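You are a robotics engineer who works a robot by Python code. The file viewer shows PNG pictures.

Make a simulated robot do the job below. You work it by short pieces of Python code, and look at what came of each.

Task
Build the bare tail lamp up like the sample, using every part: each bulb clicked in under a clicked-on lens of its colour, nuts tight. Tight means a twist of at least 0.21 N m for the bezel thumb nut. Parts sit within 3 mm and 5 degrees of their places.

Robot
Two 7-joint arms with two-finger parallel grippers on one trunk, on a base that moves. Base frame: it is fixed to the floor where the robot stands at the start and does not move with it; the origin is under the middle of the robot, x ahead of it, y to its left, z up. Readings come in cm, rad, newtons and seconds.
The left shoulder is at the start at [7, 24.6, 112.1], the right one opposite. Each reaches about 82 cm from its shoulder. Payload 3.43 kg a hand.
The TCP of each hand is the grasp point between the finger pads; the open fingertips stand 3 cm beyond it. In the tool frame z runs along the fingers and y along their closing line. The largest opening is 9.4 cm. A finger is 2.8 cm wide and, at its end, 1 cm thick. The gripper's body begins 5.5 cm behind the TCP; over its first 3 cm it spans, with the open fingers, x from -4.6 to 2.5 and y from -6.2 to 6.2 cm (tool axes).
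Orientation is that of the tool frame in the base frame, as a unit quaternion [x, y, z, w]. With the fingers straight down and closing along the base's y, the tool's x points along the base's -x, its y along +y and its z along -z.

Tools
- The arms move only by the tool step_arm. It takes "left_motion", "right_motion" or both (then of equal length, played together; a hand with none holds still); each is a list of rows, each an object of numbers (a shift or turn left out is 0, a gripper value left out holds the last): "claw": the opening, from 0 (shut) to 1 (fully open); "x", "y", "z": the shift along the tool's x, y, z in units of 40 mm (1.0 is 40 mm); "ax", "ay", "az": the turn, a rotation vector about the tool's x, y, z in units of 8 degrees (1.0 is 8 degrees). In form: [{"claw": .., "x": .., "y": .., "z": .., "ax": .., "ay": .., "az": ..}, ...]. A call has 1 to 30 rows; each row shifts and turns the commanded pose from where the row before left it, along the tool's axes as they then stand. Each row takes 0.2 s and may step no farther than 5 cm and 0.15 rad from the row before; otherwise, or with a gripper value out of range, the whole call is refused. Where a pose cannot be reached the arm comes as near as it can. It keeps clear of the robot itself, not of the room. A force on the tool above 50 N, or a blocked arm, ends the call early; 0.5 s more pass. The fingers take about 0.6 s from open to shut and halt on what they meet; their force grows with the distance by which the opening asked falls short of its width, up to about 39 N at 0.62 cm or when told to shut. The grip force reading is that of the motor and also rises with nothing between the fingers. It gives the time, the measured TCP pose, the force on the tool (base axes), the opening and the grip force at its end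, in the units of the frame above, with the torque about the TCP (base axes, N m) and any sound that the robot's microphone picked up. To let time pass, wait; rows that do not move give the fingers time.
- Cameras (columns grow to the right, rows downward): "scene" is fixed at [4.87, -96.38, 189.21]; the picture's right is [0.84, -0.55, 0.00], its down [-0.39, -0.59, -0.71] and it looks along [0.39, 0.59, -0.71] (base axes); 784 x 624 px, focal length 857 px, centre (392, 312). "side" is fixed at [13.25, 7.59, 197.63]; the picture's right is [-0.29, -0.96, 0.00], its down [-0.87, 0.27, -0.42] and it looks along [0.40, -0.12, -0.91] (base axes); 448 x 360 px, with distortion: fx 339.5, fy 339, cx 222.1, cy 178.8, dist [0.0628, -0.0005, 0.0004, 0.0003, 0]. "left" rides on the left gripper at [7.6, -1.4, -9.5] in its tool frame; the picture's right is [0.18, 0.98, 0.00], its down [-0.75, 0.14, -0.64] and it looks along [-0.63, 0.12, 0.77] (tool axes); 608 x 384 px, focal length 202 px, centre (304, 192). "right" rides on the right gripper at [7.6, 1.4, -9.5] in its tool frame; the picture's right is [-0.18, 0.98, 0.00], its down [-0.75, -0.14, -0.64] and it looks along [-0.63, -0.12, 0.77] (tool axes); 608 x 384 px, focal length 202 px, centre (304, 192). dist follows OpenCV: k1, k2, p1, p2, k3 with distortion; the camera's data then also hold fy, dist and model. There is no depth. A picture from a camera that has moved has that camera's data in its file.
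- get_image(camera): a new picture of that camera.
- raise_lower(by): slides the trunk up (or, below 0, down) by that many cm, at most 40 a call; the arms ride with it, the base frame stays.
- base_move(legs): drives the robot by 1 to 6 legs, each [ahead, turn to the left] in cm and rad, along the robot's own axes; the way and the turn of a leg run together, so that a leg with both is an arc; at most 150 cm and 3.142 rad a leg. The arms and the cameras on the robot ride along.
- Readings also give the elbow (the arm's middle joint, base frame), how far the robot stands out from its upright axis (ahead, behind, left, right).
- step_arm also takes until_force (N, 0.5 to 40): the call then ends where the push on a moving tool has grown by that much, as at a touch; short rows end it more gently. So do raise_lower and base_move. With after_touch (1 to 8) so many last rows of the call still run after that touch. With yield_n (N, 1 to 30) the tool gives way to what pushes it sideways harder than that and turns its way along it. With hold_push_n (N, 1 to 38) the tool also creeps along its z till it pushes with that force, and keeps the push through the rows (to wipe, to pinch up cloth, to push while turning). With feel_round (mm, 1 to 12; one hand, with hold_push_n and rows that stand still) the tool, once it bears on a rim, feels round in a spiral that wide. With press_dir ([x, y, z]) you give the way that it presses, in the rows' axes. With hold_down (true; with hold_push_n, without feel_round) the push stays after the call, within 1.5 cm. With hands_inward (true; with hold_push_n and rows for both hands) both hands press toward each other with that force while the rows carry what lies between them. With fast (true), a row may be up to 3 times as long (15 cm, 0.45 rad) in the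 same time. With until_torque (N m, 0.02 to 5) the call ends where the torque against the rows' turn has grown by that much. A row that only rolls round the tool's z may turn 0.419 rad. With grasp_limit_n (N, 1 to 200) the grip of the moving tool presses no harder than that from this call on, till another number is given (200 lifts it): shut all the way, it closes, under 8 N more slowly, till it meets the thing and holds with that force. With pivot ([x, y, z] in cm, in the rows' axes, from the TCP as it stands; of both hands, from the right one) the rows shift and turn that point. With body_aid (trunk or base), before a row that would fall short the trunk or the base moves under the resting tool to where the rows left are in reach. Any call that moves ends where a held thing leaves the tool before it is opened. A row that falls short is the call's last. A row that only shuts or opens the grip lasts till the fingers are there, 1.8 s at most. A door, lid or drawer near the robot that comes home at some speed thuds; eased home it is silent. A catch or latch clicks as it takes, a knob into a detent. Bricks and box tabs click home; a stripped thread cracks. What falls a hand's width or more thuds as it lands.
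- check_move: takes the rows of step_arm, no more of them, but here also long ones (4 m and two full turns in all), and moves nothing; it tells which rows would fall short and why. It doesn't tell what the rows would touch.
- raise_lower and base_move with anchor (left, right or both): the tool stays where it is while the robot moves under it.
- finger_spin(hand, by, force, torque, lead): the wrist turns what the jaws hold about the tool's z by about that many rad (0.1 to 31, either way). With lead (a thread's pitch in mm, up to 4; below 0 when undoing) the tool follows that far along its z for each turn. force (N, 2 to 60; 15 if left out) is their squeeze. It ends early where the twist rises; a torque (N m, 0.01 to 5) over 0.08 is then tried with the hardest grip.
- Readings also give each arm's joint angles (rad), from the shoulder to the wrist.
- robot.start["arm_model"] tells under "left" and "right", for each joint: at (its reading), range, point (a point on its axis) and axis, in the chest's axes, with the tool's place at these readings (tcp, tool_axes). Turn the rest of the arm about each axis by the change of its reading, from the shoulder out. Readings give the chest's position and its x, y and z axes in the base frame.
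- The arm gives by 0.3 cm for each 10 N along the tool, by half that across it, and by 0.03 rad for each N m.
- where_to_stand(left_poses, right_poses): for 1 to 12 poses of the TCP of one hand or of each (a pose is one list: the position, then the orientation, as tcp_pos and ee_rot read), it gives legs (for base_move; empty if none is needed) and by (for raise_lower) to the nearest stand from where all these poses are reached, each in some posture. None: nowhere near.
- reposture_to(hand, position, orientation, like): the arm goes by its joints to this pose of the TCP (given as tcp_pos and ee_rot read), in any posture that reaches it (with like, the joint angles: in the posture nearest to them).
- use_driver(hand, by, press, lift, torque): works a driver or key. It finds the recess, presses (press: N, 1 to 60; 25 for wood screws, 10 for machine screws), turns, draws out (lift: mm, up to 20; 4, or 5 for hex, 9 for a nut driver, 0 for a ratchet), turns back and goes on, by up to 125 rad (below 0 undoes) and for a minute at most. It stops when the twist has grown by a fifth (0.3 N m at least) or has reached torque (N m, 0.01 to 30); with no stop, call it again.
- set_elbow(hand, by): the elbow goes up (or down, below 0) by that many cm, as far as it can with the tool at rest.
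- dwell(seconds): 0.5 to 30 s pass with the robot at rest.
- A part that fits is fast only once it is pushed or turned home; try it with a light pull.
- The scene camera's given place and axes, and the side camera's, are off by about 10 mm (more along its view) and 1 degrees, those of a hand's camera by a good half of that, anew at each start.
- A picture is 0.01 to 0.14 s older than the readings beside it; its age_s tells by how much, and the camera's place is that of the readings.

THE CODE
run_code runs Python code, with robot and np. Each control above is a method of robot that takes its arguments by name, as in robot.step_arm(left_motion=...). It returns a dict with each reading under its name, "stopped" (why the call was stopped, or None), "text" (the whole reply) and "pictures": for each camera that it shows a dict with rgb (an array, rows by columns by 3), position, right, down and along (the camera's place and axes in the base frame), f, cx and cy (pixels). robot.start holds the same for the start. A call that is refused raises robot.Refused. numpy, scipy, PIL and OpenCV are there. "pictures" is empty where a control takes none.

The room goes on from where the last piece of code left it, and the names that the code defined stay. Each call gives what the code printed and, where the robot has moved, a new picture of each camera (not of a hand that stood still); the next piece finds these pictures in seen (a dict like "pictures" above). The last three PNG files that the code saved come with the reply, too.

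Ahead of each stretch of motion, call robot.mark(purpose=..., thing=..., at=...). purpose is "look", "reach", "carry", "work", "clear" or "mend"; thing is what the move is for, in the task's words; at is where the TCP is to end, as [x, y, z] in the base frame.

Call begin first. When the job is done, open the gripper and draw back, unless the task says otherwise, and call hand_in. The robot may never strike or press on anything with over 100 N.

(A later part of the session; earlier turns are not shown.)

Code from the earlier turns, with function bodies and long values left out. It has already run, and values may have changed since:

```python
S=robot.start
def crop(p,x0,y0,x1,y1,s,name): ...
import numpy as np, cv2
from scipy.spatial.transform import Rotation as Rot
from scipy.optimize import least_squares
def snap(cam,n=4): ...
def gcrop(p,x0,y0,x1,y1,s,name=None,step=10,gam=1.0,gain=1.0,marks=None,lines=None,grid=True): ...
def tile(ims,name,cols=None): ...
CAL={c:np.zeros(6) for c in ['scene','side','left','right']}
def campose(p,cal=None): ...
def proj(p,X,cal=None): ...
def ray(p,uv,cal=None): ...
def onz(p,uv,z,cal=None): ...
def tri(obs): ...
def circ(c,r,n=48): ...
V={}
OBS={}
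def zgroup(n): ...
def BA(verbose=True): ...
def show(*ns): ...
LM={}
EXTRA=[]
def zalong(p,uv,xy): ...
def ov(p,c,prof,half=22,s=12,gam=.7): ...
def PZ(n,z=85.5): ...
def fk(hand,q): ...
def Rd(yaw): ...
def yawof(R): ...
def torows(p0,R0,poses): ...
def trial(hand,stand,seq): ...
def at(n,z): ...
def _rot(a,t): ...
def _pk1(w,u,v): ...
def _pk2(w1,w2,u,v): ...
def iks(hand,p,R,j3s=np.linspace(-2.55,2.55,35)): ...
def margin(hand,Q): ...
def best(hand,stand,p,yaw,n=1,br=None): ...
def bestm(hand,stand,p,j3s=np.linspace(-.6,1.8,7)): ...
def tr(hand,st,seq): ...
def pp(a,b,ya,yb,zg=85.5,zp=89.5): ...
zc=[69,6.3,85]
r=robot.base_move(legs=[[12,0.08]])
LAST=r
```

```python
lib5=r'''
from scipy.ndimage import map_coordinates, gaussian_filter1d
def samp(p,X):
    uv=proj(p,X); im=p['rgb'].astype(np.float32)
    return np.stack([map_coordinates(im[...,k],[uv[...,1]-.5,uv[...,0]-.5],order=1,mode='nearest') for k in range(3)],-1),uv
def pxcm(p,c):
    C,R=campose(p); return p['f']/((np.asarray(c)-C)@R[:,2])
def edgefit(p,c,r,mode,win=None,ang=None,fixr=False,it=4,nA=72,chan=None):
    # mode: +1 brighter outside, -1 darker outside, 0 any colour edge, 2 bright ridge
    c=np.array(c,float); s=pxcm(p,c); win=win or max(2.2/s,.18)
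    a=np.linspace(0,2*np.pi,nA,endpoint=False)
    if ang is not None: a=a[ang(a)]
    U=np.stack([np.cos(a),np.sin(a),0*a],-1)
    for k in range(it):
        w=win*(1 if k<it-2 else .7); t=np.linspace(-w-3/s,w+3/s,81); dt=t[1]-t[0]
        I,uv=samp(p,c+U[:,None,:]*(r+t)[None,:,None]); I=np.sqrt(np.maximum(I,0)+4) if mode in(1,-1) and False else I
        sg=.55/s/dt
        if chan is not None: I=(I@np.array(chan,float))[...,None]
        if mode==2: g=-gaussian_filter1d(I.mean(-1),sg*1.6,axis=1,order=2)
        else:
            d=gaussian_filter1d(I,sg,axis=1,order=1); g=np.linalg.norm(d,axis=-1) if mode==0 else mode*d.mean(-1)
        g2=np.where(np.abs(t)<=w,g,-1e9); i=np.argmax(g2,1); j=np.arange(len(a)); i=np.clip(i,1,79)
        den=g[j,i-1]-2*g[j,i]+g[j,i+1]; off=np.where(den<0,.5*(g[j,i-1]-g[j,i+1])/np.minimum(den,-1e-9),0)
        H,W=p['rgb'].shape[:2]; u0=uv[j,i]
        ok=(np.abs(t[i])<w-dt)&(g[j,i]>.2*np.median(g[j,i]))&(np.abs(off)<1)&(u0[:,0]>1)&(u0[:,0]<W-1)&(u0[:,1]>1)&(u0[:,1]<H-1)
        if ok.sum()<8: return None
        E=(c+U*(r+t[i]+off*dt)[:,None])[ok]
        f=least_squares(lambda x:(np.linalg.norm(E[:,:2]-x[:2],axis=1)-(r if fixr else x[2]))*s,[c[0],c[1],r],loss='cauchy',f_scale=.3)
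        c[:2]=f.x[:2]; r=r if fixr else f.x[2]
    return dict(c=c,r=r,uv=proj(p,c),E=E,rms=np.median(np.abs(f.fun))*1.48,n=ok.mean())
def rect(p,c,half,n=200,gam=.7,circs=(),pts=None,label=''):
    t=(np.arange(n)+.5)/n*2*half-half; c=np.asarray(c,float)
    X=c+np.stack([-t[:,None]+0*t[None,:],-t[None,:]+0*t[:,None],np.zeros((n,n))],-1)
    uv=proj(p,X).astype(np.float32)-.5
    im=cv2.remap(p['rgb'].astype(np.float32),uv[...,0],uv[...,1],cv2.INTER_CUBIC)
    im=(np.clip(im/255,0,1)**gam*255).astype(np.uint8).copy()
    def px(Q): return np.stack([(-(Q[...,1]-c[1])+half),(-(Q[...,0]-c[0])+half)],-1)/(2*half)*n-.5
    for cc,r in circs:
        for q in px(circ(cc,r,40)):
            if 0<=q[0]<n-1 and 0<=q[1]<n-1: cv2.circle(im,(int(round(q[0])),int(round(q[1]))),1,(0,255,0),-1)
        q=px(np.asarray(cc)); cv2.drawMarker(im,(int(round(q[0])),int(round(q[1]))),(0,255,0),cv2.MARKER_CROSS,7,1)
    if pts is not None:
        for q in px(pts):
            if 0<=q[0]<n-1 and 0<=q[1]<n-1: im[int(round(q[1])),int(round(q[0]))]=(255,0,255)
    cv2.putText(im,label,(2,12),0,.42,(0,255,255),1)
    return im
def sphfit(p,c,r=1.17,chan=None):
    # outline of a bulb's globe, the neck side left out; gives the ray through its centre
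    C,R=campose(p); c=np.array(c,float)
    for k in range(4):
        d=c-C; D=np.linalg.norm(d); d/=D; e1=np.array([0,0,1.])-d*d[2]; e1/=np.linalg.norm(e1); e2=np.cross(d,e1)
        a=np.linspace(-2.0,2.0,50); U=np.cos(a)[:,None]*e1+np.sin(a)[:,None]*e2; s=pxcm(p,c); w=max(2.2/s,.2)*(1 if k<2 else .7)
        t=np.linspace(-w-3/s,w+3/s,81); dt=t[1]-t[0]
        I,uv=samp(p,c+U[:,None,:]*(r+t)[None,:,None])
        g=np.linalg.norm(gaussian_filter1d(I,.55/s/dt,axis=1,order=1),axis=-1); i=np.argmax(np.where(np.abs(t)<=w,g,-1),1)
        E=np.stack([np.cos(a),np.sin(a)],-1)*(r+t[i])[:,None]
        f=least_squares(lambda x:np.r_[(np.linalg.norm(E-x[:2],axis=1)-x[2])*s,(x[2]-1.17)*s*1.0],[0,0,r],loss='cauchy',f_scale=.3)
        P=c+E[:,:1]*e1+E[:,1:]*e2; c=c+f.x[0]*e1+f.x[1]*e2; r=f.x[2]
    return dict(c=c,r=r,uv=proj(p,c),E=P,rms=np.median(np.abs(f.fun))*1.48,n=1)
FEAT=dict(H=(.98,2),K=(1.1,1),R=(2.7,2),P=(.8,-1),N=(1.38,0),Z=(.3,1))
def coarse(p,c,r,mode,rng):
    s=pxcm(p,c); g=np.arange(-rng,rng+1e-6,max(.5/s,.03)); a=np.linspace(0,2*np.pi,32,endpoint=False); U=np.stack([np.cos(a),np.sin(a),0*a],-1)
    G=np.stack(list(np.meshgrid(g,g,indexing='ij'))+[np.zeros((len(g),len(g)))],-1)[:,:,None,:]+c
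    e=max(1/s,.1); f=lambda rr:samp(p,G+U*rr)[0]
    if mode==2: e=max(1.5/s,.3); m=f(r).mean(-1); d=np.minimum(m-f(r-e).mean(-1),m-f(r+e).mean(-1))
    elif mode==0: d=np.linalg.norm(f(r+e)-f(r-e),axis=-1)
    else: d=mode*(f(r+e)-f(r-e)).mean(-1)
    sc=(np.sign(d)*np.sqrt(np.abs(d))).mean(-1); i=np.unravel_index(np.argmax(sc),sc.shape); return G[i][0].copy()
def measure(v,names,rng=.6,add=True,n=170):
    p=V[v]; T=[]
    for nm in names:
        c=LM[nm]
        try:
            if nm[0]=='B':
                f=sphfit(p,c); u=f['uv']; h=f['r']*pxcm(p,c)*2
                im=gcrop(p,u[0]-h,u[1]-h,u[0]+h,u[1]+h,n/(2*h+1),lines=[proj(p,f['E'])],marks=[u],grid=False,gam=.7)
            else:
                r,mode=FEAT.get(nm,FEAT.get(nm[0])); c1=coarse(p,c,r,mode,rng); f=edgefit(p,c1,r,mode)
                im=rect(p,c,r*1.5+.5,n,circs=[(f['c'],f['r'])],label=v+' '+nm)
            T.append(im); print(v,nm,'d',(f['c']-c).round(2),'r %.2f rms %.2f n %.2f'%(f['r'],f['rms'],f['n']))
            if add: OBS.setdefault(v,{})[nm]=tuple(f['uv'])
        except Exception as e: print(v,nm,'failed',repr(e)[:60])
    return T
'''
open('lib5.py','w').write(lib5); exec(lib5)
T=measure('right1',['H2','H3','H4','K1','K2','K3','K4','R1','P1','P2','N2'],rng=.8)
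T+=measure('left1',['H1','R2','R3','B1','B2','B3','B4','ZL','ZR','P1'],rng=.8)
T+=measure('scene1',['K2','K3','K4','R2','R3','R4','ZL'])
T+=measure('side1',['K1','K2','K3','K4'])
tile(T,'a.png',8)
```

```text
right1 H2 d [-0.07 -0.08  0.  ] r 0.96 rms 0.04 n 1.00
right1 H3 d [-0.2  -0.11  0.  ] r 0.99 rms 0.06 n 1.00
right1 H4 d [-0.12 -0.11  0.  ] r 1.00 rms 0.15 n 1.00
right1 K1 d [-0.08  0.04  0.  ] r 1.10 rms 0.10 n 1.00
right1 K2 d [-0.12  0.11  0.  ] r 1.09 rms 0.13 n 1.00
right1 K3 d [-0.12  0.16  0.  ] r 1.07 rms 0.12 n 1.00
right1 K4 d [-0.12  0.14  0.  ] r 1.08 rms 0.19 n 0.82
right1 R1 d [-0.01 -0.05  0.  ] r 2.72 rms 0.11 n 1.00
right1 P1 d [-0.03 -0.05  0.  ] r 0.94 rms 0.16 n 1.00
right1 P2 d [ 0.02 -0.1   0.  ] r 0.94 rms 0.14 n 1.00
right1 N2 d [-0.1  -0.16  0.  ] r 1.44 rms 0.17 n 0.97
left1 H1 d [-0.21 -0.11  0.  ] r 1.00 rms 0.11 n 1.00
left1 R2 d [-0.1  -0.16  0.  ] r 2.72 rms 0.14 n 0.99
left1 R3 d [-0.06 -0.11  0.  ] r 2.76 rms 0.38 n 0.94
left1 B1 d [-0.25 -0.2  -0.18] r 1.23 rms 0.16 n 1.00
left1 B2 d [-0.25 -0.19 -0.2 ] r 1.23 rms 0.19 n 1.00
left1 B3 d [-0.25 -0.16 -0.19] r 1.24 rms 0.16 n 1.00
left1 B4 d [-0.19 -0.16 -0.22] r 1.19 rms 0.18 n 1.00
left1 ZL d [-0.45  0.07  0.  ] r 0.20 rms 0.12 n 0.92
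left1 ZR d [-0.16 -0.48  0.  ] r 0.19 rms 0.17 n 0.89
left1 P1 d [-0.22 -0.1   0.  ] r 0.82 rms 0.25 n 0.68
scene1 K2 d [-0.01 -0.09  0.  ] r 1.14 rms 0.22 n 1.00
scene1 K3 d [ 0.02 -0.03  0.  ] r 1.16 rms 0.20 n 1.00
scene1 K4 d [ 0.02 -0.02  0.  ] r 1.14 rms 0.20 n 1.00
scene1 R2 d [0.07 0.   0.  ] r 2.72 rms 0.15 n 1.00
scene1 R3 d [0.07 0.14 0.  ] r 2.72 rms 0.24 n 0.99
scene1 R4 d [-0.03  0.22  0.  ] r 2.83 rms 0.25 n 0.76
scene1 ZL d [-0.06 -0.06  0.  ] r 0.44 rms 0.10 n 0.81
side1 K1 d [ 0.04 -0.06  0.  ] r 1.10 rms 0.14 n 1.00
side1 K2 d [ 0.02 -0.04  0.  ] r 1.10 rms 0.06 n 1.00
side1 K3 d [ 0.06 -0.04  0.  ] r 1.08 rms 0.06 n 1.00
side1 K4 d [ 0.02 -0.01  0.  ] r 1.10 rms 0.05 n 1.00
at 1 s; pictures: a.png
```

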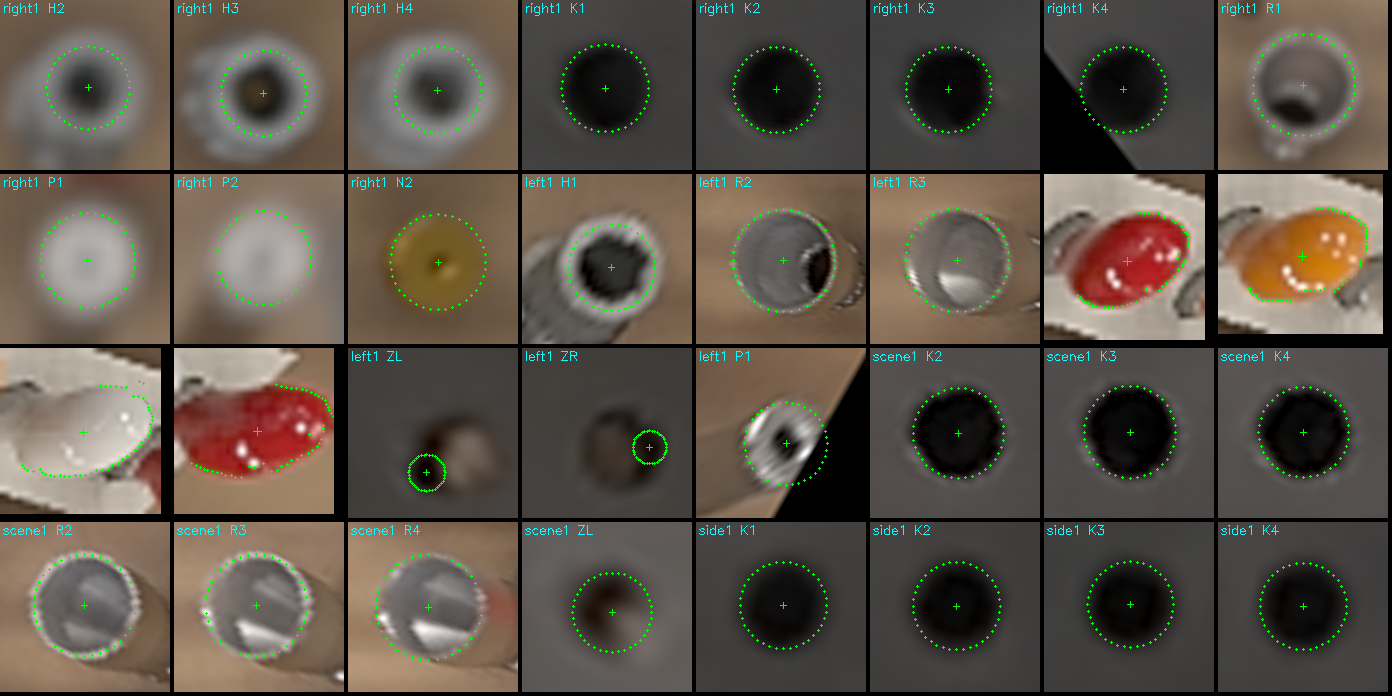

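```python
for v in OBS:
    for n in ['ZL','ZR']: OBS[v].pop(n,None)
OBS['left1'].pop('P1'); OBS['scene1'].pop('R4'); OBS['right1'].pop('K4')
import io,contextlib
def quiet(f,*a,**k):
    with contextlib.redirect_stdout(io.StringIO()): return f(*a,**k)
T=quiet(measure,'left0',['K1','K2','K3','K4','H2','R1','R2','R3','B1','B2','B3','B4','N1'],rng=.3,n=130)
T+=quiet(measure,'right0',['K1','K2','K3','K4','H2','H3','H4','R1'],rng=.3,n=130)
T+=quiet(measure,'scene0',['H1','H2','H3','H4','R1','P1','P2','B1','B2','B4'],rng=.3,n=130)
T+=quiet(measure,'side0',['R1','R2','R3','R4'],rng=.3,n=130)
tile(T,'a.png',10)
BA(2); show('H1','H2','H3','H4','K1','K2','K3','K4','B1','R2','SRt','SLt','P1','N1','LO')
```

```text
scene0 rms 0.32 [('B2', [1.2, 1.0]), ('B4', [1.2, 0.4])] 
side0 rms 0.20 [('LR2', [-0.2, -1.1])] 
right0 rms 0.12 [] [ 0.004  0.009 -0.006 -0.     0.     0.   ]
left0 rms 0.25 [('B4', [1.2, 0.6])] [-0.009 -0.019  0.004  0.    -0.001 -0.001]
right1 rms 0.09 [] [-0.003 -0.008  0.006  0.    -0.001 -0.   ]
left1 rms 0.18 [] [ 0.007  0.018 -0.005 -0.001  0.     0.001]
scene1 rms 0.13 [] 
side1 rms 0.07 [] 
scene [ 0.807 -0.083  1.368] [ 0.928  0.644 -0.21 ] sd [0.572 0.45  0.649] [0.126 0.187 0.183]
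side [-0.387  0.337  0.339] [ 0.217  0.297 -0.379] sd [0.497 0.571 0.53 ] [0.256 0.208 0.218]
left [-0.437 -0.114 -0.667] [-0.097 -0.627  0.783] sd [0.338 0.326 0.461] [0.195 0.171 0.19 ]
right [0.238 0.097 0.133] [-0.241 -0.598 -0.59 ] sd [0.379 0.346 0.467] [0.18  0.197 0.187]
H1 [ 77.83 -20.45  84.54] [0.43 0.4  0.47]
H2 [ 61.46 -43.16  84.54] [0.44 0.42 0.47]
H3 [ 46.34 -43.36  84.54] [0.42 0.4  0.47]
H4 [ 54.98 -50.93  84.54] [0.45 0.43 0.47]
K1 [51.96 -4.76 85.8 ] [0.38 0.34 0.47]
K2 [51.84  2.03 85.8 ] [0.38 0.34 0.47]
K3 [51.74  8.8  85.8 ] [0.38 0.34 0.47]
K4 [51.63 15.57 85.8 ] [0.38 0.34 0.47]
B1 [60.28 36.19 85.79] [0.41 0.37 0.47]
R2 [69.5  32.51 85.48] [0.42 0.38 0.47]
SRt [ 52.04 -11.01  91.18] [0.38 0.35 0.47]
SLt [51.51 21.81 91.18] [0.38 0.36 0.47]
P1 [ 77.85 -40.43  85.82] [0.46 0.43 0.47]
N1 [ 63.84 -19.24  83.79] [0.41 0.37 0.47]
LO [ 52.97 -33.92  84.73] [0.41 0.39 0.47]
at 1 s; pictures: a.png
```

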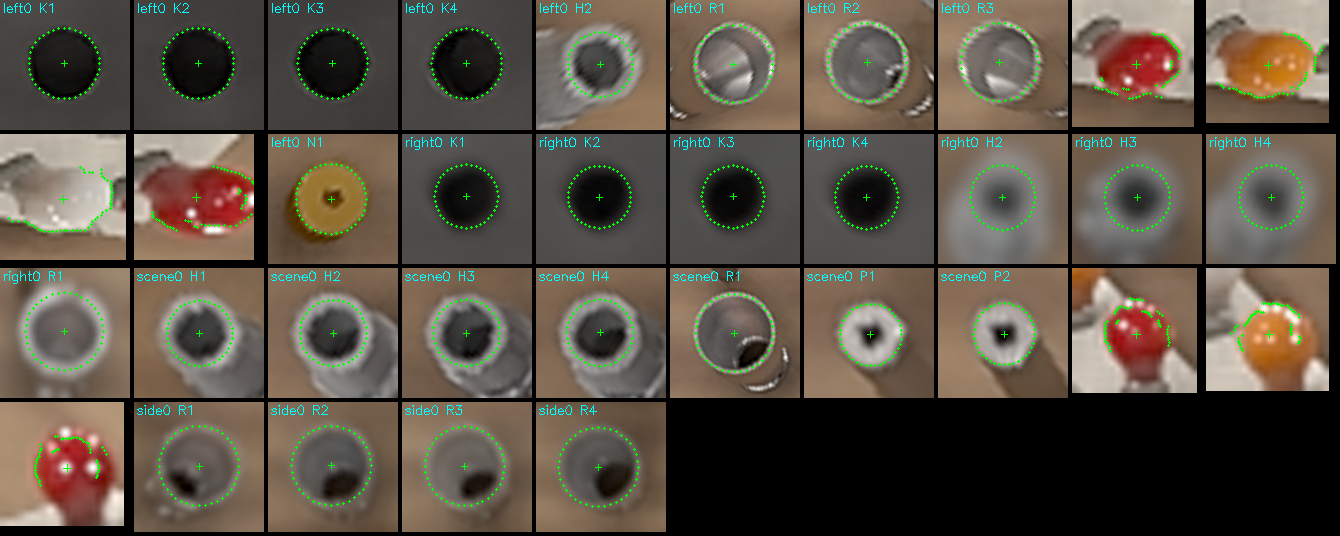

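```python
OBS['scene0'].update(B1=(247.3,191.8),B2=(234.8,178.7),B4=(210.9,153.6))
OBS['left0'].update(B1=(488.8,143.1),B2=(514,147.1),B3=(538.4,150.8),B4=(562.3,154.2))
BA(0)
lib6=r'''
CO={'left':np.array([7.6,-1.4,-9.5]),'right':np.array([7.6,1.4,-9.5])}
def _Rc(h):
    p=robot.start['pictures'][h]; R=np.array([p['right'],p['down'],p['along']],float).T
    return R
def _nomRc(h):
    s=1 if h=='right' else -1
    al=np.array([-.633,-s*.1182,.7652]); al/=np.linalg.norm(al); ri=np.array([al[1]*s*1,-al[0],0.]); ri=np.cross([0,0,1.],al)*-1; ri/=np.linalg.norm(ri)
    return np.array([ri,np.cross(al,ri),al]).T
RC={h:_nomRc(h) for h in CO}
def tcpof(p):
    h=p['cam']; R=np.array([p['right'],p['down'],p['along']],float).T; U,_,Vt=np.linalg.svd(R); R=U@Vt@RC[h].T
    return np.asarray(p['position'])-R@CO[h],R
def pose(h):
    p=dict(robot.get_image(camera=h)['pictures'][h]); p['cam']=h; return tcpof(p)
def blend(pts,rad):
    pts=[np.array(p,float) for p in pts]; out=[pts[0]]
    for i in range(1,len(pts)-1):
        a,b,c=pts[i-1],pts[i],pts[i+1]; la,lc=np.linalg.norm(a-b),np.linalg.norm(c-b)
        if la<1e-6 or lc<1e-6: continue
        ri=rad[i-1] if np.ndim(rad) else rad
        ra=min(ri if np.ndim(ri)==0 else ri[0],la*(.999 if i==1 else .5)); rc=min(ri if np.ndim(ri)==0 else ri[1],lc*(.999 if i==len(pts)-2 else .5))
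        A=b+(a-b)/la*ra; C=b+(c-b)/lc*rc; t=np.linspace(0,1,30)[:,None]
        out+=list(np.linspace(out[-1],A,30)[1:]); out+=list(((1-t)**2*A+2*t*(1-t)*b+t*t*C)[1:])
    out+=list(np.linspace(out[-1],pts[-1],30)[1:]); return np.array(out)
def plan(h,pts,yaw=None,w=None,rad=5,v=4.2,N=None,start=None,wspan=(.15,.8),R1=None,pre=None):
    p0,R0=start or pose(h); P=blend([p0]+list(pts),rad)
    s=np.r_[0,np.cumsum(np.linalg.norm(np.diff(P,axis=0),axis=1))]+np.arange(len(P))*1e-9
    S_=np.linspace(0,s[-1],400); P=np.stack([np.interp(S_,s,P[:,k]) for k in range(3)],-1)
    hs=np.r_[0,np.cumsum(np.linalg.norm(np.diff(P[:,:2],axis=0),axis=1))]
    u=hs/hs[-1] if hs[-1]>3 else np.linspace(0,1,400)
    y0=yawof(R0); yaw=y0 if yaw is None else yaw; dy=yaw-y0
    tilt=Rot.from_matrix(R0@Rd(y0).T).as_rotvec(); t1=np.zeros(3) if R1 is None else Rot.from_matrix(R1@Rd(yaw).T).as_rotvec()
    c=np.maximum(np.diff(S_)/v,np.abs(np.radians(dy))*np.diff(u)/.125); tau=np.r_[0,np.cumsum(c)]
    n=N or int(np.ceil(tau[-1]+1.4))
    sp=np.ones(n); 
    if n>=3: sp[0]=.5; sp[-1]=.35
    if n>=6: sp[1]=.9; sp[-2]=.75
    T=np.cumsum(sp)/sp.sum()*tau[-1]; W=[]
    w0=LAST[h+'_grip_width']
    for t in T:
        k=np.interp(t,tau,np.arange(400)); uu=np.interp(k,np.arange(400),u); q=np.array([np.interp(k,np.arange(400),P[:,j]) for j in range(3)])
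        R=Rot.from_rotvec(tilt*(1-uu)+t1*uu).as_matrix()@Rd(y0+dy*uu)
        ww=None
        if w is not None and uu>wspan[0]: ww=w
        W.append((q,R,ww))
    return torows(p0,R0,W),W
def brief(r,hs=('left','right')):
    global LAST
    LAST=r; skip=('text','pictures','t','stopped','robot x, y, heading','stands out','chest position','chest axes','trunk travel left (down, up)')
    print('t',r.get('t'),'stopped:',r['stopped'],{k:v for k,v in r.items() if k not in skip and not k.startswith(('left_','right_'))})
    for h in hs:
        p,R=pose(h); print(' ',h,'cam',p.round(2),'yaw %.1f tilt'%yawof(R),(R[:2,2]).round(4),'read',r[h+'_tcp_pos'],'F',r[h+'_force'],'M',r[h+'_moment'],'w',r[h+'_grip_width'],'g',r[h+'_grip_force'],'q',np.round(r[h+'_joint angles'],2),{k:v for k,v in r.items() if k.startswith(h+'_') and k[len(h)+1:] not in('tcp_pos','ee_rot','force','moment','grip_width','grip_force','joint angles','elbow')})
        TL.append((h,p,R,np.array(r[h+'_tcp_pos']),np.array(r[h+'_ee_rot'])))
    return r
def go(check=True,**kw):
    # kw: left=dict(...), right=dict(...)
    pl={h:plan(h,**a) for h,a in kw.items()}; n=max(len(x[0]) for x in pl.values())
    if len(pl)>1: pl={h:plan(h,N=n,**a) for h,a in kw.items()}
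    A={h+'_motion':x[0] for h,x in pl.items()}
    if check:
        c=robot.check_move(**A)
        if 'every row is in reach' not in c['text']: print('NOT MOVED',c['text']); return None
    return brief(robot.step_arm(**A),tuple(kw))
NV=[1]
def view(*cams,n=4):
    NV[0]+=1; o=[]
    for c in cams: V[c+str(NV[0])]=snap(c,n); o.append(c+str(NV[0]))
    return o if len(o)>1 else o[0]
'''
open('lib6.py','w').write(lib6); exec(lib6); TL=[]
for h in CO:
    print(h,RC[h].T.round(3))
    for v,rr in ((h+'0',S),(h+'1',LAST)):
        p,R=tcpof(V[v]); print(p.round(2),rr[h+'_tcp_pos'],Rot.from_matrix(R).as_quat().round(4),rr[h+'_ee_rot'])
show('H2','B4')
```

```text
left [[ 0.184  0.983 -0.   ]
 [-0.752  0.14  -0.644]
 [-0.633  0.118  0.765]]
[ 56.63   0.08 111.72] [56.65, 0.14, 111.71] [ 0.     1.     0.    -0.001] [0.0, 1.0, 0.0, 0.0]
[ 69.23   5.23 111.35] [69.36, 5.31, 111.44] [-0.04   0.999 -0.002 -0.004] [-0.04, 0.999, -0.001, -0.003]
right [[-0.184  0.983 -0.   ]
 [-0.752 -0.14  -0.644]
 [-0.633 -0.118  0.765]]
[ 36.72 -38.26 120.68] [36.88, -38.22, 120.62] [0.    1.    0.    0.001] [0.0, 1.0, 0.0, 0.001]
[ 52.6  -34.57 120.56] [52.64, -34.53, 120.41] [-0.04   0.999 -0.    -0.003] [-0.041, 0.999, -0.001, -0.002]
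H2 [ 61.38 -43.18  84.51] [0.44 0.41 0.47]
B4 [59.93 52.62 85.83] [0.44 0.4  0.47]
at 1 s; pictures: none, as the robot has not moved
```

```python
def _nomRc(h):
    s=1 if h=='right' else -1
    al=np.array([-.6318,-s*.1182,.7660]); al/=np.linalg.norm(al); ri=-np.cross([0,0,1.],al); ri/=np.linalg.norm(ri)
    return np.array([ri,np.cross(al,ri),al]).T
RC={h:_nomRc(h) for h in CO}
tR=at('H2',92); tL=at('B4',95.5)
robot.mark(purpose='reach',thing='grey bulb holder',at=[float(x) for x in tR])
r=go(right=dict(pts=[at('H2',104),tR],yaw=15,w=4.6,rad=12),left=dict(pts=[[60.5,44,107],at('B4',103),tL],yaw=-60,w=4.6,rad=10))
if r: vs=view('right','left','scene','side'); print(vs)
```

```text
t 4.6 stopped: None {"left joints allow a turn about the tool's z of": [2.618, -4.538], "right joints allow a turn about the tool's z of": [2.269, -3.665]}
  right cam [ 60.96 -43.14  91.85] yaw 14.9 tilt [-0.001 -0.001] read [60.97, -43.23, 91.91] F [0.5, -0.1, -1.1] M [0.0, 0.01, 0.0] w 4.57 g 0.0 q [ 2.19  1.49  0.88  1.77 -0.97 -1.8   0.65] {}
  left cam [59.73 52.42 95.88] yaw -59.7 tilt [0.005 0.005] read [59.8, 52.61, 96.06] F [0.1, -0.4, 0.0] M [0.03, -0.02, 0.01] w 4.55 g 0.0 q [ 2.41  1.12  0.53  1.48 -0.73 -1.62 -0.49] {}
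['right2', 'left2', 'scene2', 'side2']
at 5 s; pictures: scene, right, left, side
```

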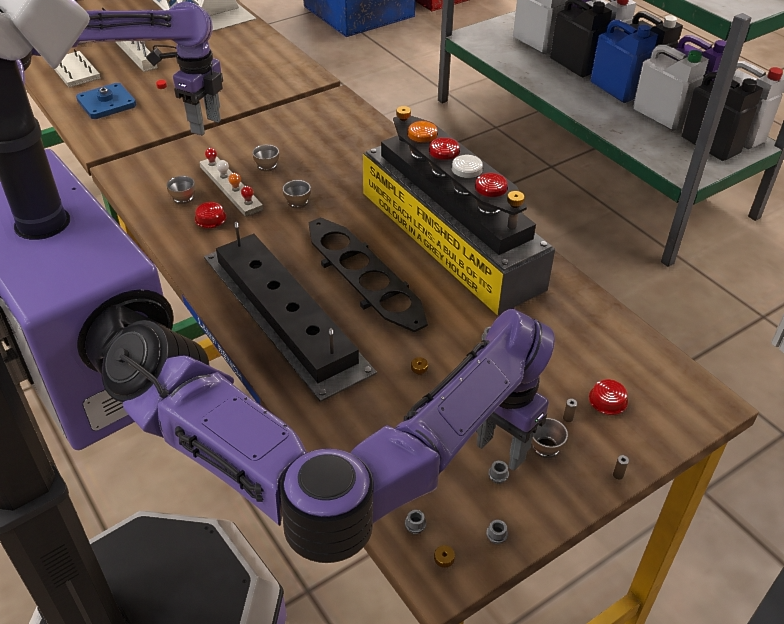

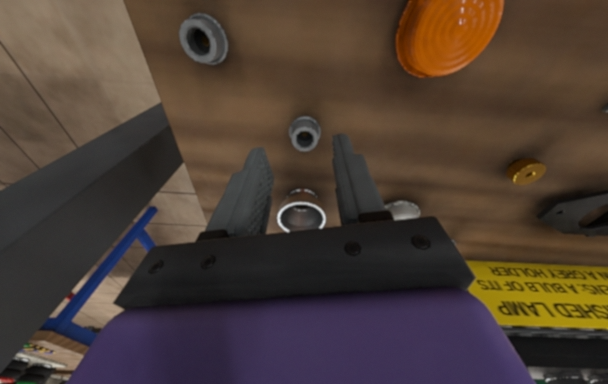

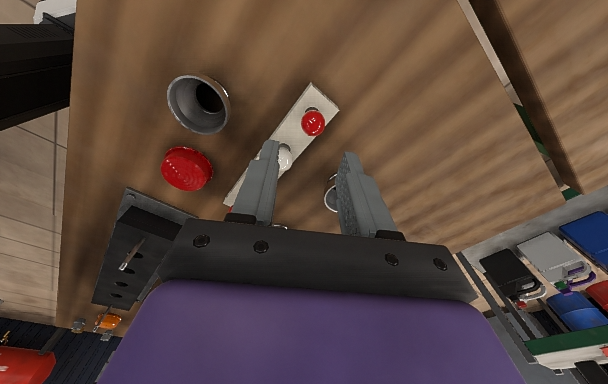

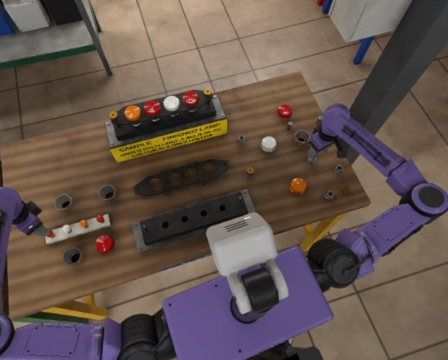

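```python
T=measure('right2',['H2','H4','R1','N1'],rng=1.0)
T+=measure('left2',['R4','K1','K2','K3'],rng=1.0)
T+=measure('scene2',['K1','K2','K3','K4','H2'],rng=.4)
tile(T,'a.png',7)
p=V['right2']; pr,Rr=tcpof(p); pl,Rl=tcpof(V['left2'])
def fing(p0,R0,w): return [p0+R0@np.array([sx*1.4,sy*(w/2+t),3.0]) for sy in(-1,1) for t in(0,1) for sx in(-1,1)]
def fingT(p,w): 
    p0,R0=tcpof(p); return proj(p,np.array(fing(p0,R0,w)))
tile([gcrop(V['right2'],230,105,380,215,5,marks=fingT(V['right2'],4.57),gam=.7),gcrop(V['left2'],240,100,390,210,5,marks=fingT(V['left2'],4.55),gam=.7),
gcrop(V['right0'],205,105,405,215,3.75,marks=fingT(V['right0'],9.4),gam=.7),gcrop(V['left0'],205,105,405,215,3.75,marks=fingT(V['left0'],9.4),gam=.7)],'b.png',2)
tile([gcrop(V['scene2'],470,415,545,490,10,marks=proj(V['scene2'],np.array(fing(pr,Rr,4.57))),gam=.7),gcrop(V['scene2'],170,85,245,160,10,marks=proj(V['scene2'],np.array(fing(pl,Rl,4.55))),gam=.7)],'c.png')
```

```text
right2 H2 d [0.06 0.08 0.  ] r 0.97 rms 0.25 n 1.00
right2 H4 d [0.04 0.15 0.  ] r 0.87 rms 0.25 n 0.96
right2 R1 d [-0.13  0.05  0.  ] r 2.66 rms 0.12 n 0.76
right2 N1 d [-0.04 -0.25  0.  ] r 1.40 rms 0.37 n 1.00
left2 R4 d [0.02 0.46 0.  ] r 2.67 rms 0.16 n 1.00
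left2 K1 d [0.05 0.22 0.  ] r 1.07 rms 0.34 n 0.89
left2 K2 d [0.01 0.29 0.  ] r 1.07 rms 0.35 n 0.99
left2 K3 d [0.12 0.26 0.  ] r 1.03 rms 0.38 n 0.94
scene2 K1 d [-0.03 -0.04  0.  ] r 1.14 rms 0.22 n 1.00
scene2 K2 d [-0.03 -0.07  0.  ] r 1.14 rms 0.23 n 1.00
scene2 K3 d [-0.02 -0.03  0.  ] r 1.14 rms 0.25 n 1.00
scene2 K4 d [-0.01 -0.01  0.  ] r 1.13 rms 0.24 n 1.00
scene2 H2 d [-0.01 -0.02  0.  ] r 0.99 rms 0.21 n 1.00
at 5 s; pictures: a.png, b.png, c.png
```

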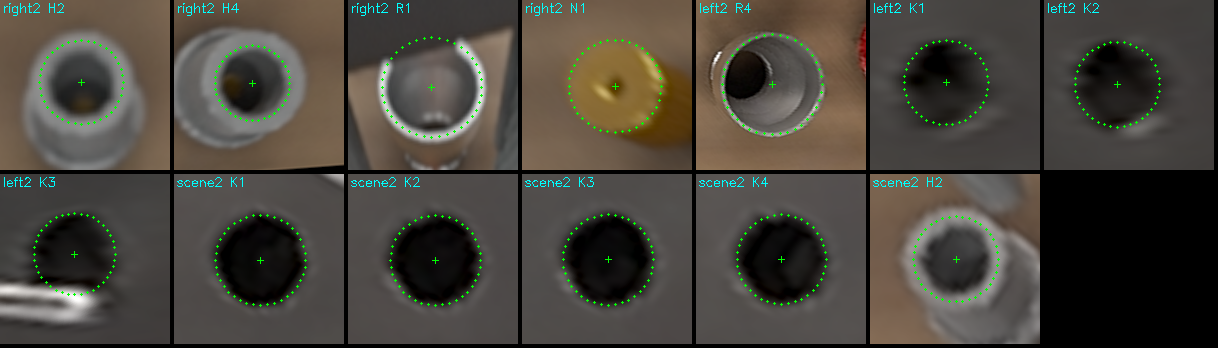

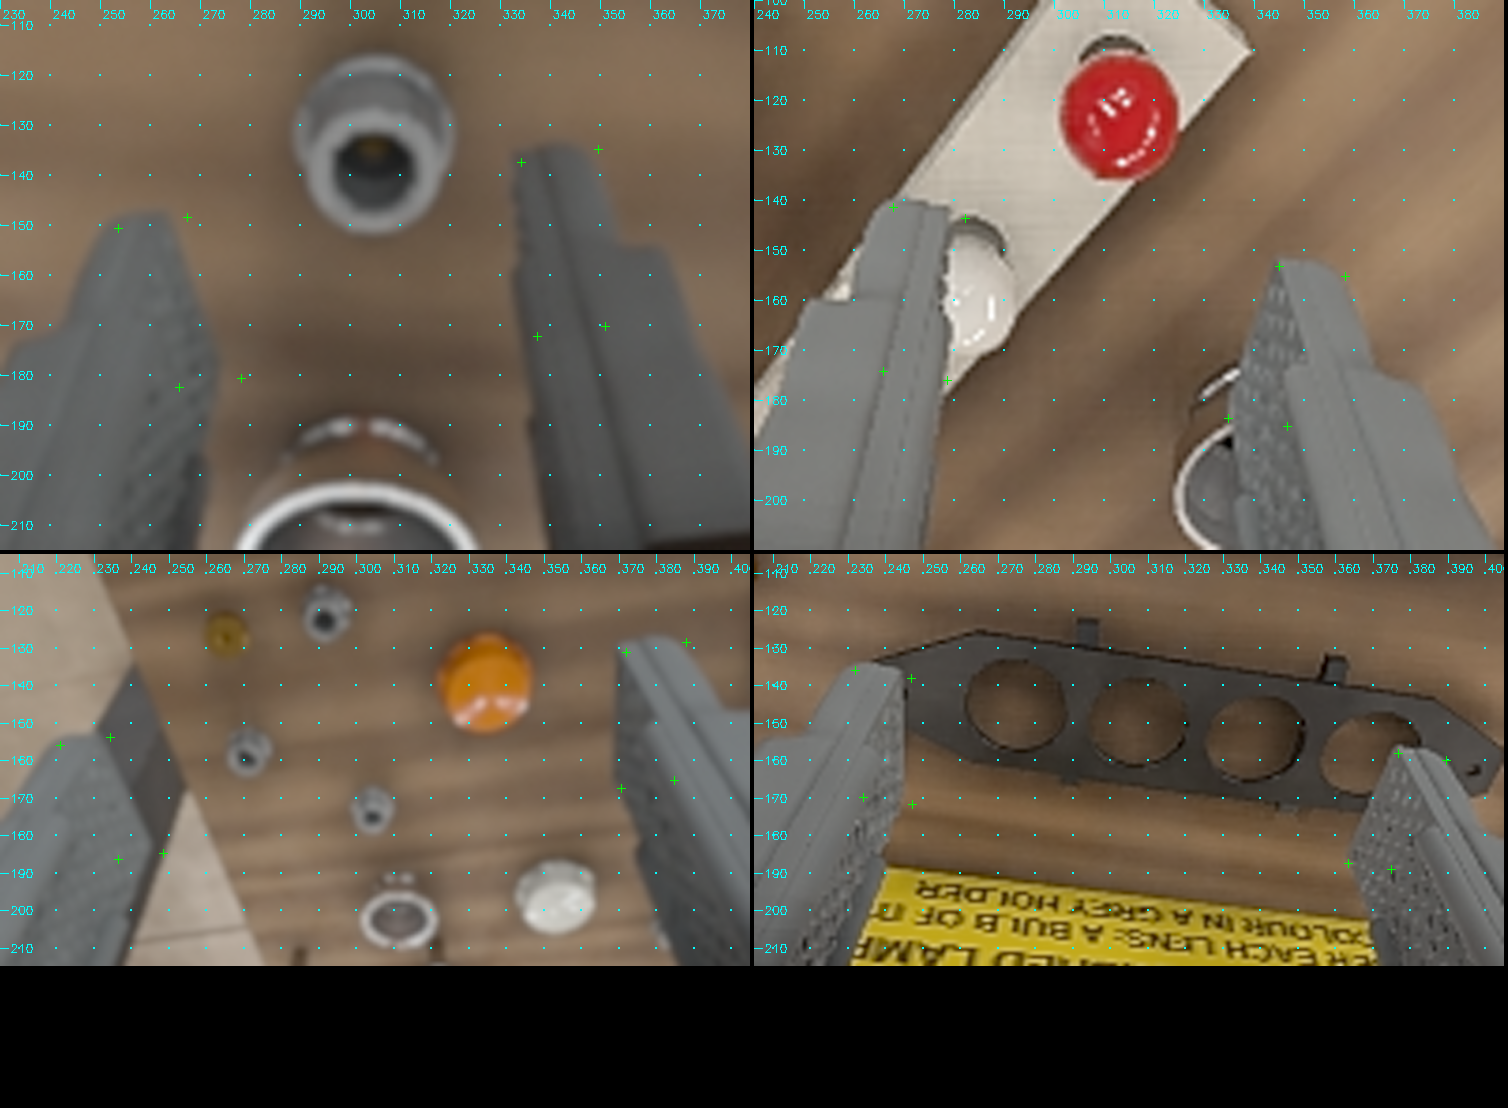

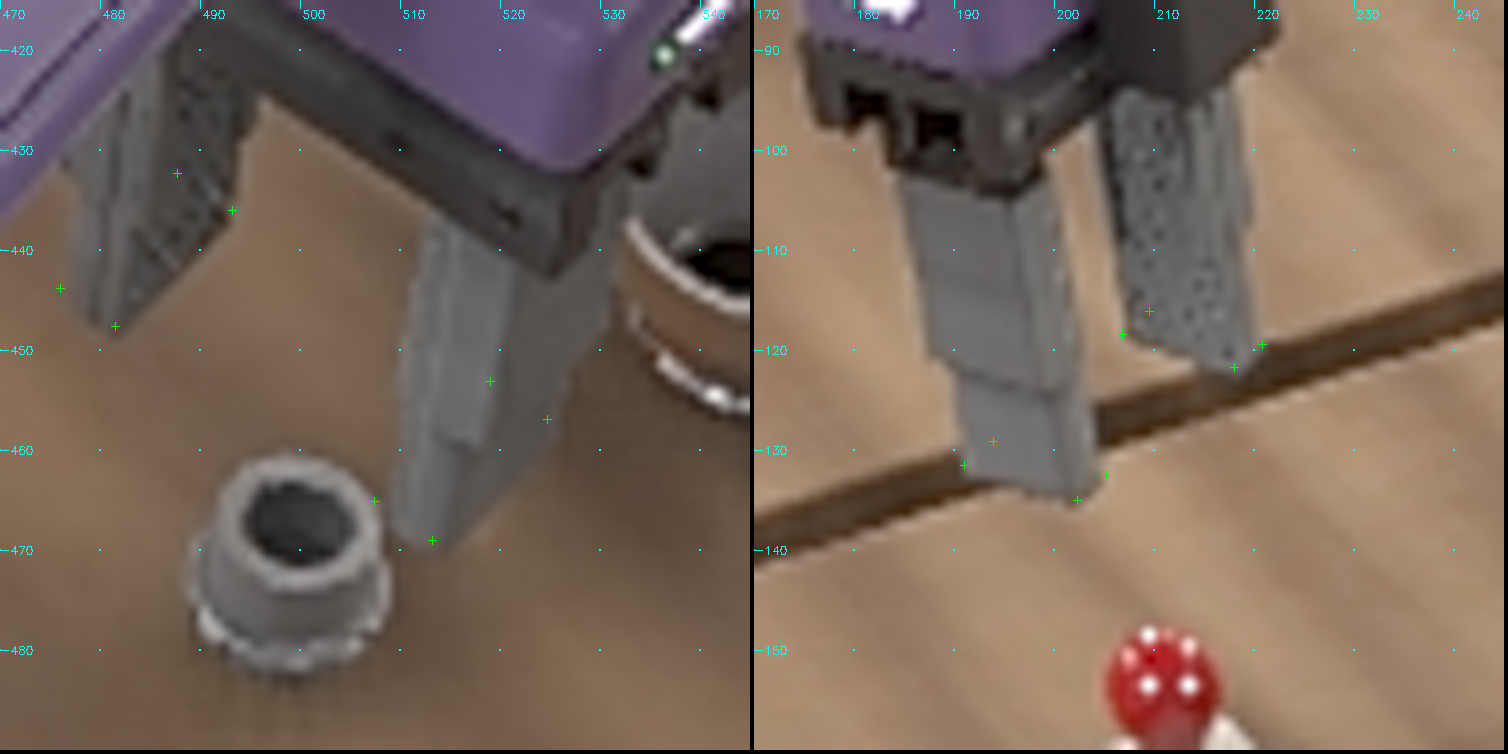

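```python
FEAT['H']=(.76,1)
OBS['right2']={}; OBS['left2'].pop('K3')
T=measure('right2',['H2','H4','R1'],rng=.5)
OBS['right2']['N1']=tuple(proj(V['right2'],LM['N1']+[-.02,-.25,0]))
OBS['left2']['B4']=(313.2,123.4)
FT=[('right2',4.57,(263.0,147.3),(332.8,135.0)),('right0',9.39,(231.5,152.0),(369.5,128.8)),('left2',4.55,(278.6,141.5),(344.8,151.8)),('left0',9.41,(244.0,135.5),(376.0,156.3))]
FT=[(v,tcpof(V[v]),w,np.array(a),np.array(b)) for v,w,a,b in FT]
def exF(L,cal):
    o=[]
    for v,(p0,R0),w,a,b in FT:
        u=proj(V[v],p0+np.array([[1.4,-w/2,3],[1.4,w/2,3]])@R0.T,cal[V[v]['cam']]); da,db=u[0]-a,u[1]-b
        o+=[(da+db)/2/[.6,1.5],(da-db)/[3,1.5]]
    return np.concatenate(o)
FS=[(pr+Rr@[1.4,4.57/2,3],(481.3,448.8)),(pr+Rr@[1.4,-4.57/2-.9,3],(513.3,470.2)),(pl+Rl@[-1.4,-4.55/2-.9,3],(202.2,135.8)),(pl+Rl@[-1.4,4.55/2,3],(218,122.6))]
print([proj(V['scene2'],X).round(1) for X,u in FS])
def exS(L,cal): return np.concatenate([(proj(V['scene2'],X,cal['scene'])-u)/.9 for X,u in FS])
EXTRA[:]=[exF,exS]
ESIG=[.05,.05,.05,.001,.001,.001]
BA(2); show('H1','H2','H3','H4','K1','K2','K3','K4','B1','B4','R2','SRt','SLt','P1','N1','LO')
print(exF(None,CAL).round(1),exS(None,CAL).round(1)); tile(T,'a.png')
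```

```text
right2 H2 d [0.01 0.08 0.  ] r 0.76 rms 0.20 n 1.00
right2 H4 d [0.05 0.15 0.  ] r 0.76 rms 0.15 n 1.00
right2 R1 d [-0.13  0.05  0.  ] r 2.66 rms 0.12 n 0.76
[array([481.6, 447.6]), array([512.6, 468.7]), array([202.7, 134.8]), array([218.1, 121.8])]
scene0 rms 0.20 [] 
side0 rms 0.20 [('LR2', [-0.2, -1.1])] 
right0 rms 0.13 [] [ 0.021 -0.001  0.004  0.     0.    -0.   ]
left0 rms 0.17 [] [ 0.011 -0.037  0.018  0.    -0.    -0.001]
right1 rms 0.11 [] [ 0.006 -0.028  0.052  0.    -0.     0.   ]
left1 rms 0.16 [] [ 0.02   0.047 -0.008 -0.     0.001  0.001]
scene1 rms 0.11 [] 
side1 rms 0.07 [] 
right2 rms 0.11 [] [-0.049  0.024 -0.067 -0.     0.    -0.   ]
left2 rms 0.15 [] [-0.006  0.003 -0.016  0.    -0.     0.001]
scene2 rms 0.12 [] 
scene [ 1.041 -0.052  1.508] [ 0.981  0.533 -0.164] sd [0.237 0.274 0.218] [0.107 0.091 0.081]
side [-0.596  0.077  0.205] [ 0.083  0.262 -0.369] sd [0.39  0.489 0.17 ] [0.228 0.173 0.074]
left [-0.226  0.054 -0.51 ] [ 0.048 -0.642  0.85 ] sd [0.036 0.078 0.108] [0.123 0.07  0.068]
right [0.359 0.166 0.213] [-0.173 -0.52  -0.563] sd [0.039 0.072 0.123] [0.108 0.09  0.073]
H1 [ 77.93 -20.23  84.41] [0.09 0.07 0.1 ]
H2 [ 61.56 -42.96  84.41] [0.08 0.05 0.1 ]
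H3 [ 46.44 -43.18  84.41] [0.09 0.06 0.1 ]
H4 [ 55.08 -50.73  84.41] [0.09 0.06 0.1 ]
K1 [52.06 -4.51 85.68] [0.07 0.05 0.1 ]
K2 [51.94  2.3  85.68] [0.06 0.05 0.1 ]
K3 [51.84  9.1  85.68] [0.06 0.06 0.1 ]
K4 [51.74 15.9  85.68] [0.07 0.07 0.1 ]
B1 [60.4  36.57 85.71] [0.07 0.07 0.1 ]
B4 [60.12 53.02 85.71] [0.07 0.07 0.1 ]
R2 [69.64 32.88 85.34] [0.08 0.08 0.1 ]
SRt [ 52.15 -10.77  91.06] [0.07 0.05 0.13]
SLt [51.64 22.15 91.06] [0.07 0.11 0.13]
P1 [ 77.97 -40.22  85.67] [0.09 0.07 0.11]
N1 [ 63.98 -19.03  83.61] [0.07 0.06 0.11]
LO [ 53.08 -33.72  84.59] [0.09 0.07 0.11]
[ 0.4 -0.   0.9 -0.7 -0.   0.2 -0.1 -0.1 -0.1 -0.4  0.9  0.4 -0.3 -0.1  0.1  0.4] [ 0.3 -0.1 -0.8 -0.4  0.2 -0.3 -0.3 -0.1]
at 5 s; pictures: a.png
```

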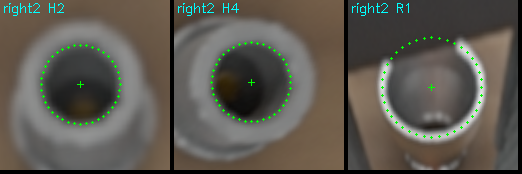

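```python
lib7=r'''
def rel(v,n,z=None): return onz(V[v],OBS[v][n],LM[n][2] if z is None else z)
def fl(a): return [round(float(x),2) for x in a]
def pick(h,t,thing,yaw=None,claw=0.0,lim=200,v=2.2):
    p0,R0=pose(h); t=np.array(t,float)
    robot.mark(purpose='reach',thing=thing,at=fl(t))
    mid=np.r_[t[:2],t[2]+(p0[2]-t[2])*.45]
    rows,W=plan(h,[mid,t],yaw=yaw,rad=2,v=v,start=(p0,R0))
    rows+=[{'z':0.0},{'claw':claw}]
    return brief(robot.step_arm(**{h+'_motion':rows},grasp_limit_n=lim),(h,))
def intool(v,X):
    p0,R0=tcpof(V[v]); return R0.T@(np.asarray(X)-p0)
def fromtool(v,x):
    p0,R0=tcpof(V[v]); return p0+R0@np.asarray(x,float)
'''
open('lib7.py','w').write(lib7); exec(lib7)
t=rel('right2','H2'); print(t); t[2]=LM['H2'][2]+1.9
r=pick('right',t,'grey bulb holder')
v=view('right'); print(v)
f=edgefit(V[v],LM['H2'],.76,1,ang=lambda a:np.abs(np.cos(a-np.radians(15)))>.3); print(f['c'],f['r'],f['rms'],intool(v,f['c']))
gcrop(V[v],255,110,355,210,8,'a.png',lines=[proj(V[v],circ(f['c'],f['r'])),proj(V[v],circ(f['c'],1.2)),proj(V[v],circ(f['c']-[0,0,1.4],1.5))],gam=.7)
```

```text
[ 61.555 -42.899  84.409]
t 6.7 stopped: None {"right joints allow a turn about the tool's z of": [2.443, -3.491]}
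  right cam [ 61.56 -42.93  86.33] yaw 14.8 tilt [0.    0.003] read [61.45, -43.01, 86.38] F [-0.2, 0.1, 0.1] M [0.0, 0.01, 0.01] w 2.12 g 39.1 q [ 2.09  1.43  0.81  1.72 -1.07 -1.57  0.55] {'right_mean force': [0.09, -0.02, -0.1]}
right3
[ 61.611 -42.965  84.409] 0.8166818741479619 0.25250602238516995 [-0.042 -0.052  1.923]
at 7 s; pictures: scene, right, side, a.png
```

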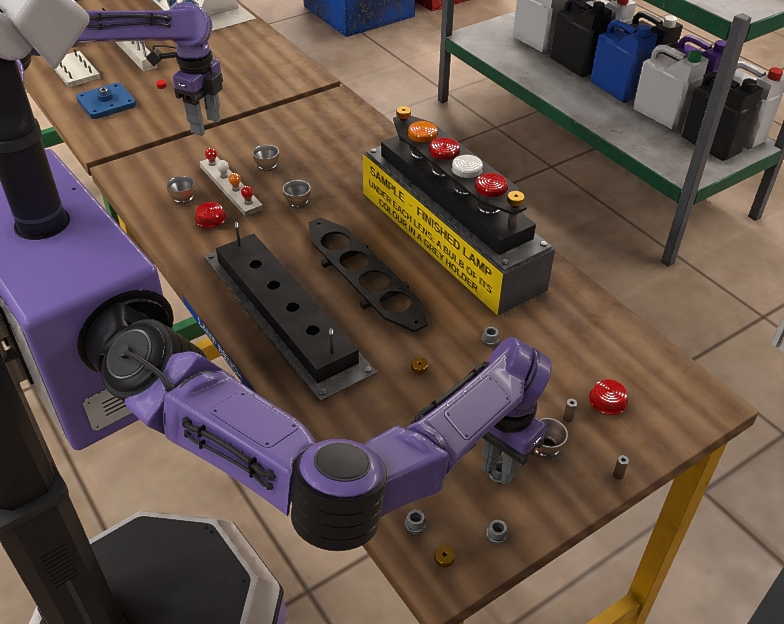

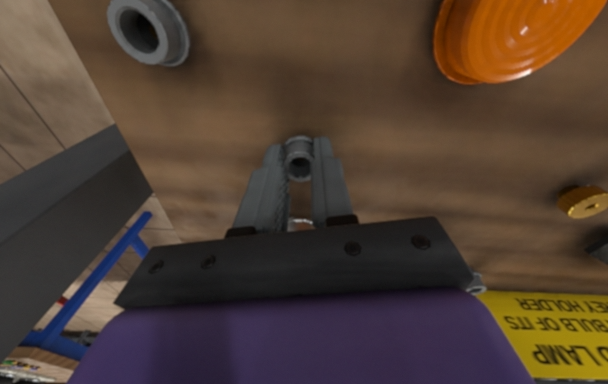

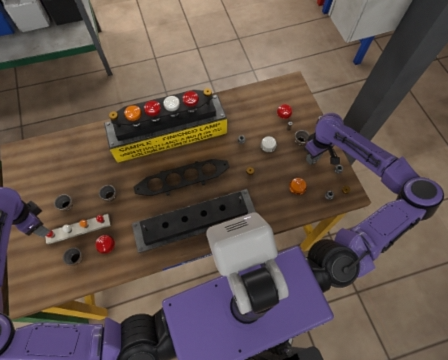

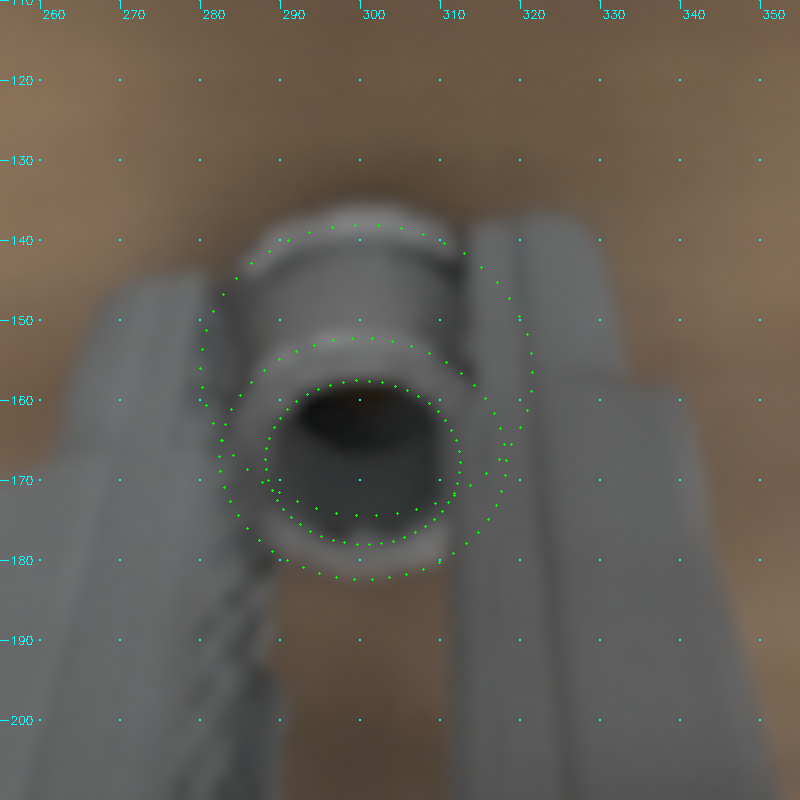

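```python
HELD=np.array([-0.04,-0.03,1.92]); HV=v
def carry(h,tgt,thing,yaw,zc=96,rad=7,via=(),w=None,purpose='carry',other=None):
    p0,R0=pose(h); tgt=np.array(tgt,float)
    robot.mark(purpose=purpose,thing=thing,at=fl(tgt))
    pts=[np.r_[p0[:2],max(zc,p0[2])]]+list(via)+[np.r_[tgt[:2],max(zc,tgt[2]+.01)],tgt]
    kw={h:dict(pts=pts,yaw=yaw,rad=rad,w=w)}
    if other: kw.update(other)
    return go(**kw)
r=carry('right',at('K4',91.8),'grey bulb holder',20,zc=96.5,via=[[58,-10.8,96.5]])
if r:
    v=view('right','scene'); print(v)
    T=measure(v[0],['K3','K2','K1'],rng=.5)
    p=V[v[0]]; f=edgefit(p,LM['K4'],1.1,1,ang=lambda a:np.cos(a-np.radians(200))>.35,fixr=True); print(f['c'],LM['K4'],f['rms'])
    T.append(rect(p,LM['K4'],2.2,170,circs=[(f['c'],1.1)],pts=f['E']))
    tile(T,'a.png'); X=fromtool(v[0],HELD)
    gcrop(p,255,100,355,200,7,'b.png',lines=[proj(p,circ(X,.8)),proj(p,circ(LM['K4'],1.1))],gam=.6)
```

```text
t 11.0 stopped: None {"right joints allow a turn about the tool's z of": [1.745, -5.236]}
  right cam [51.44 15.71 92.06] yaw 20.1 tilt [0.006 0.001] read [51.5, 15.64, 92.03] F [-0.6, -0.8, 0.4] M [0.0, 0.01, 0.0] w 2.12 g 39.1 q [ 1.95 -0.09  1.2   1.52 -0.74 -1.44  1.61] {}
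['right4', 'scene4']
right4 K3 d [-0.01  0.03  0.  ] r 1.15 rms 0.23 n 1.00
right4 K2 d [-0.    0.03  0.  ] r 1.13 rms 0.28 n 1.00
right4 K1 d [-0.02  0.02  0.  ] r 1.12 rms 0.23 n 1.00
[51.64  15.92  85.681] [51.739 15.895 85.681] 0.10552225107674153
at 11 s; pictures: scene, right, side, a.png, b.png
```

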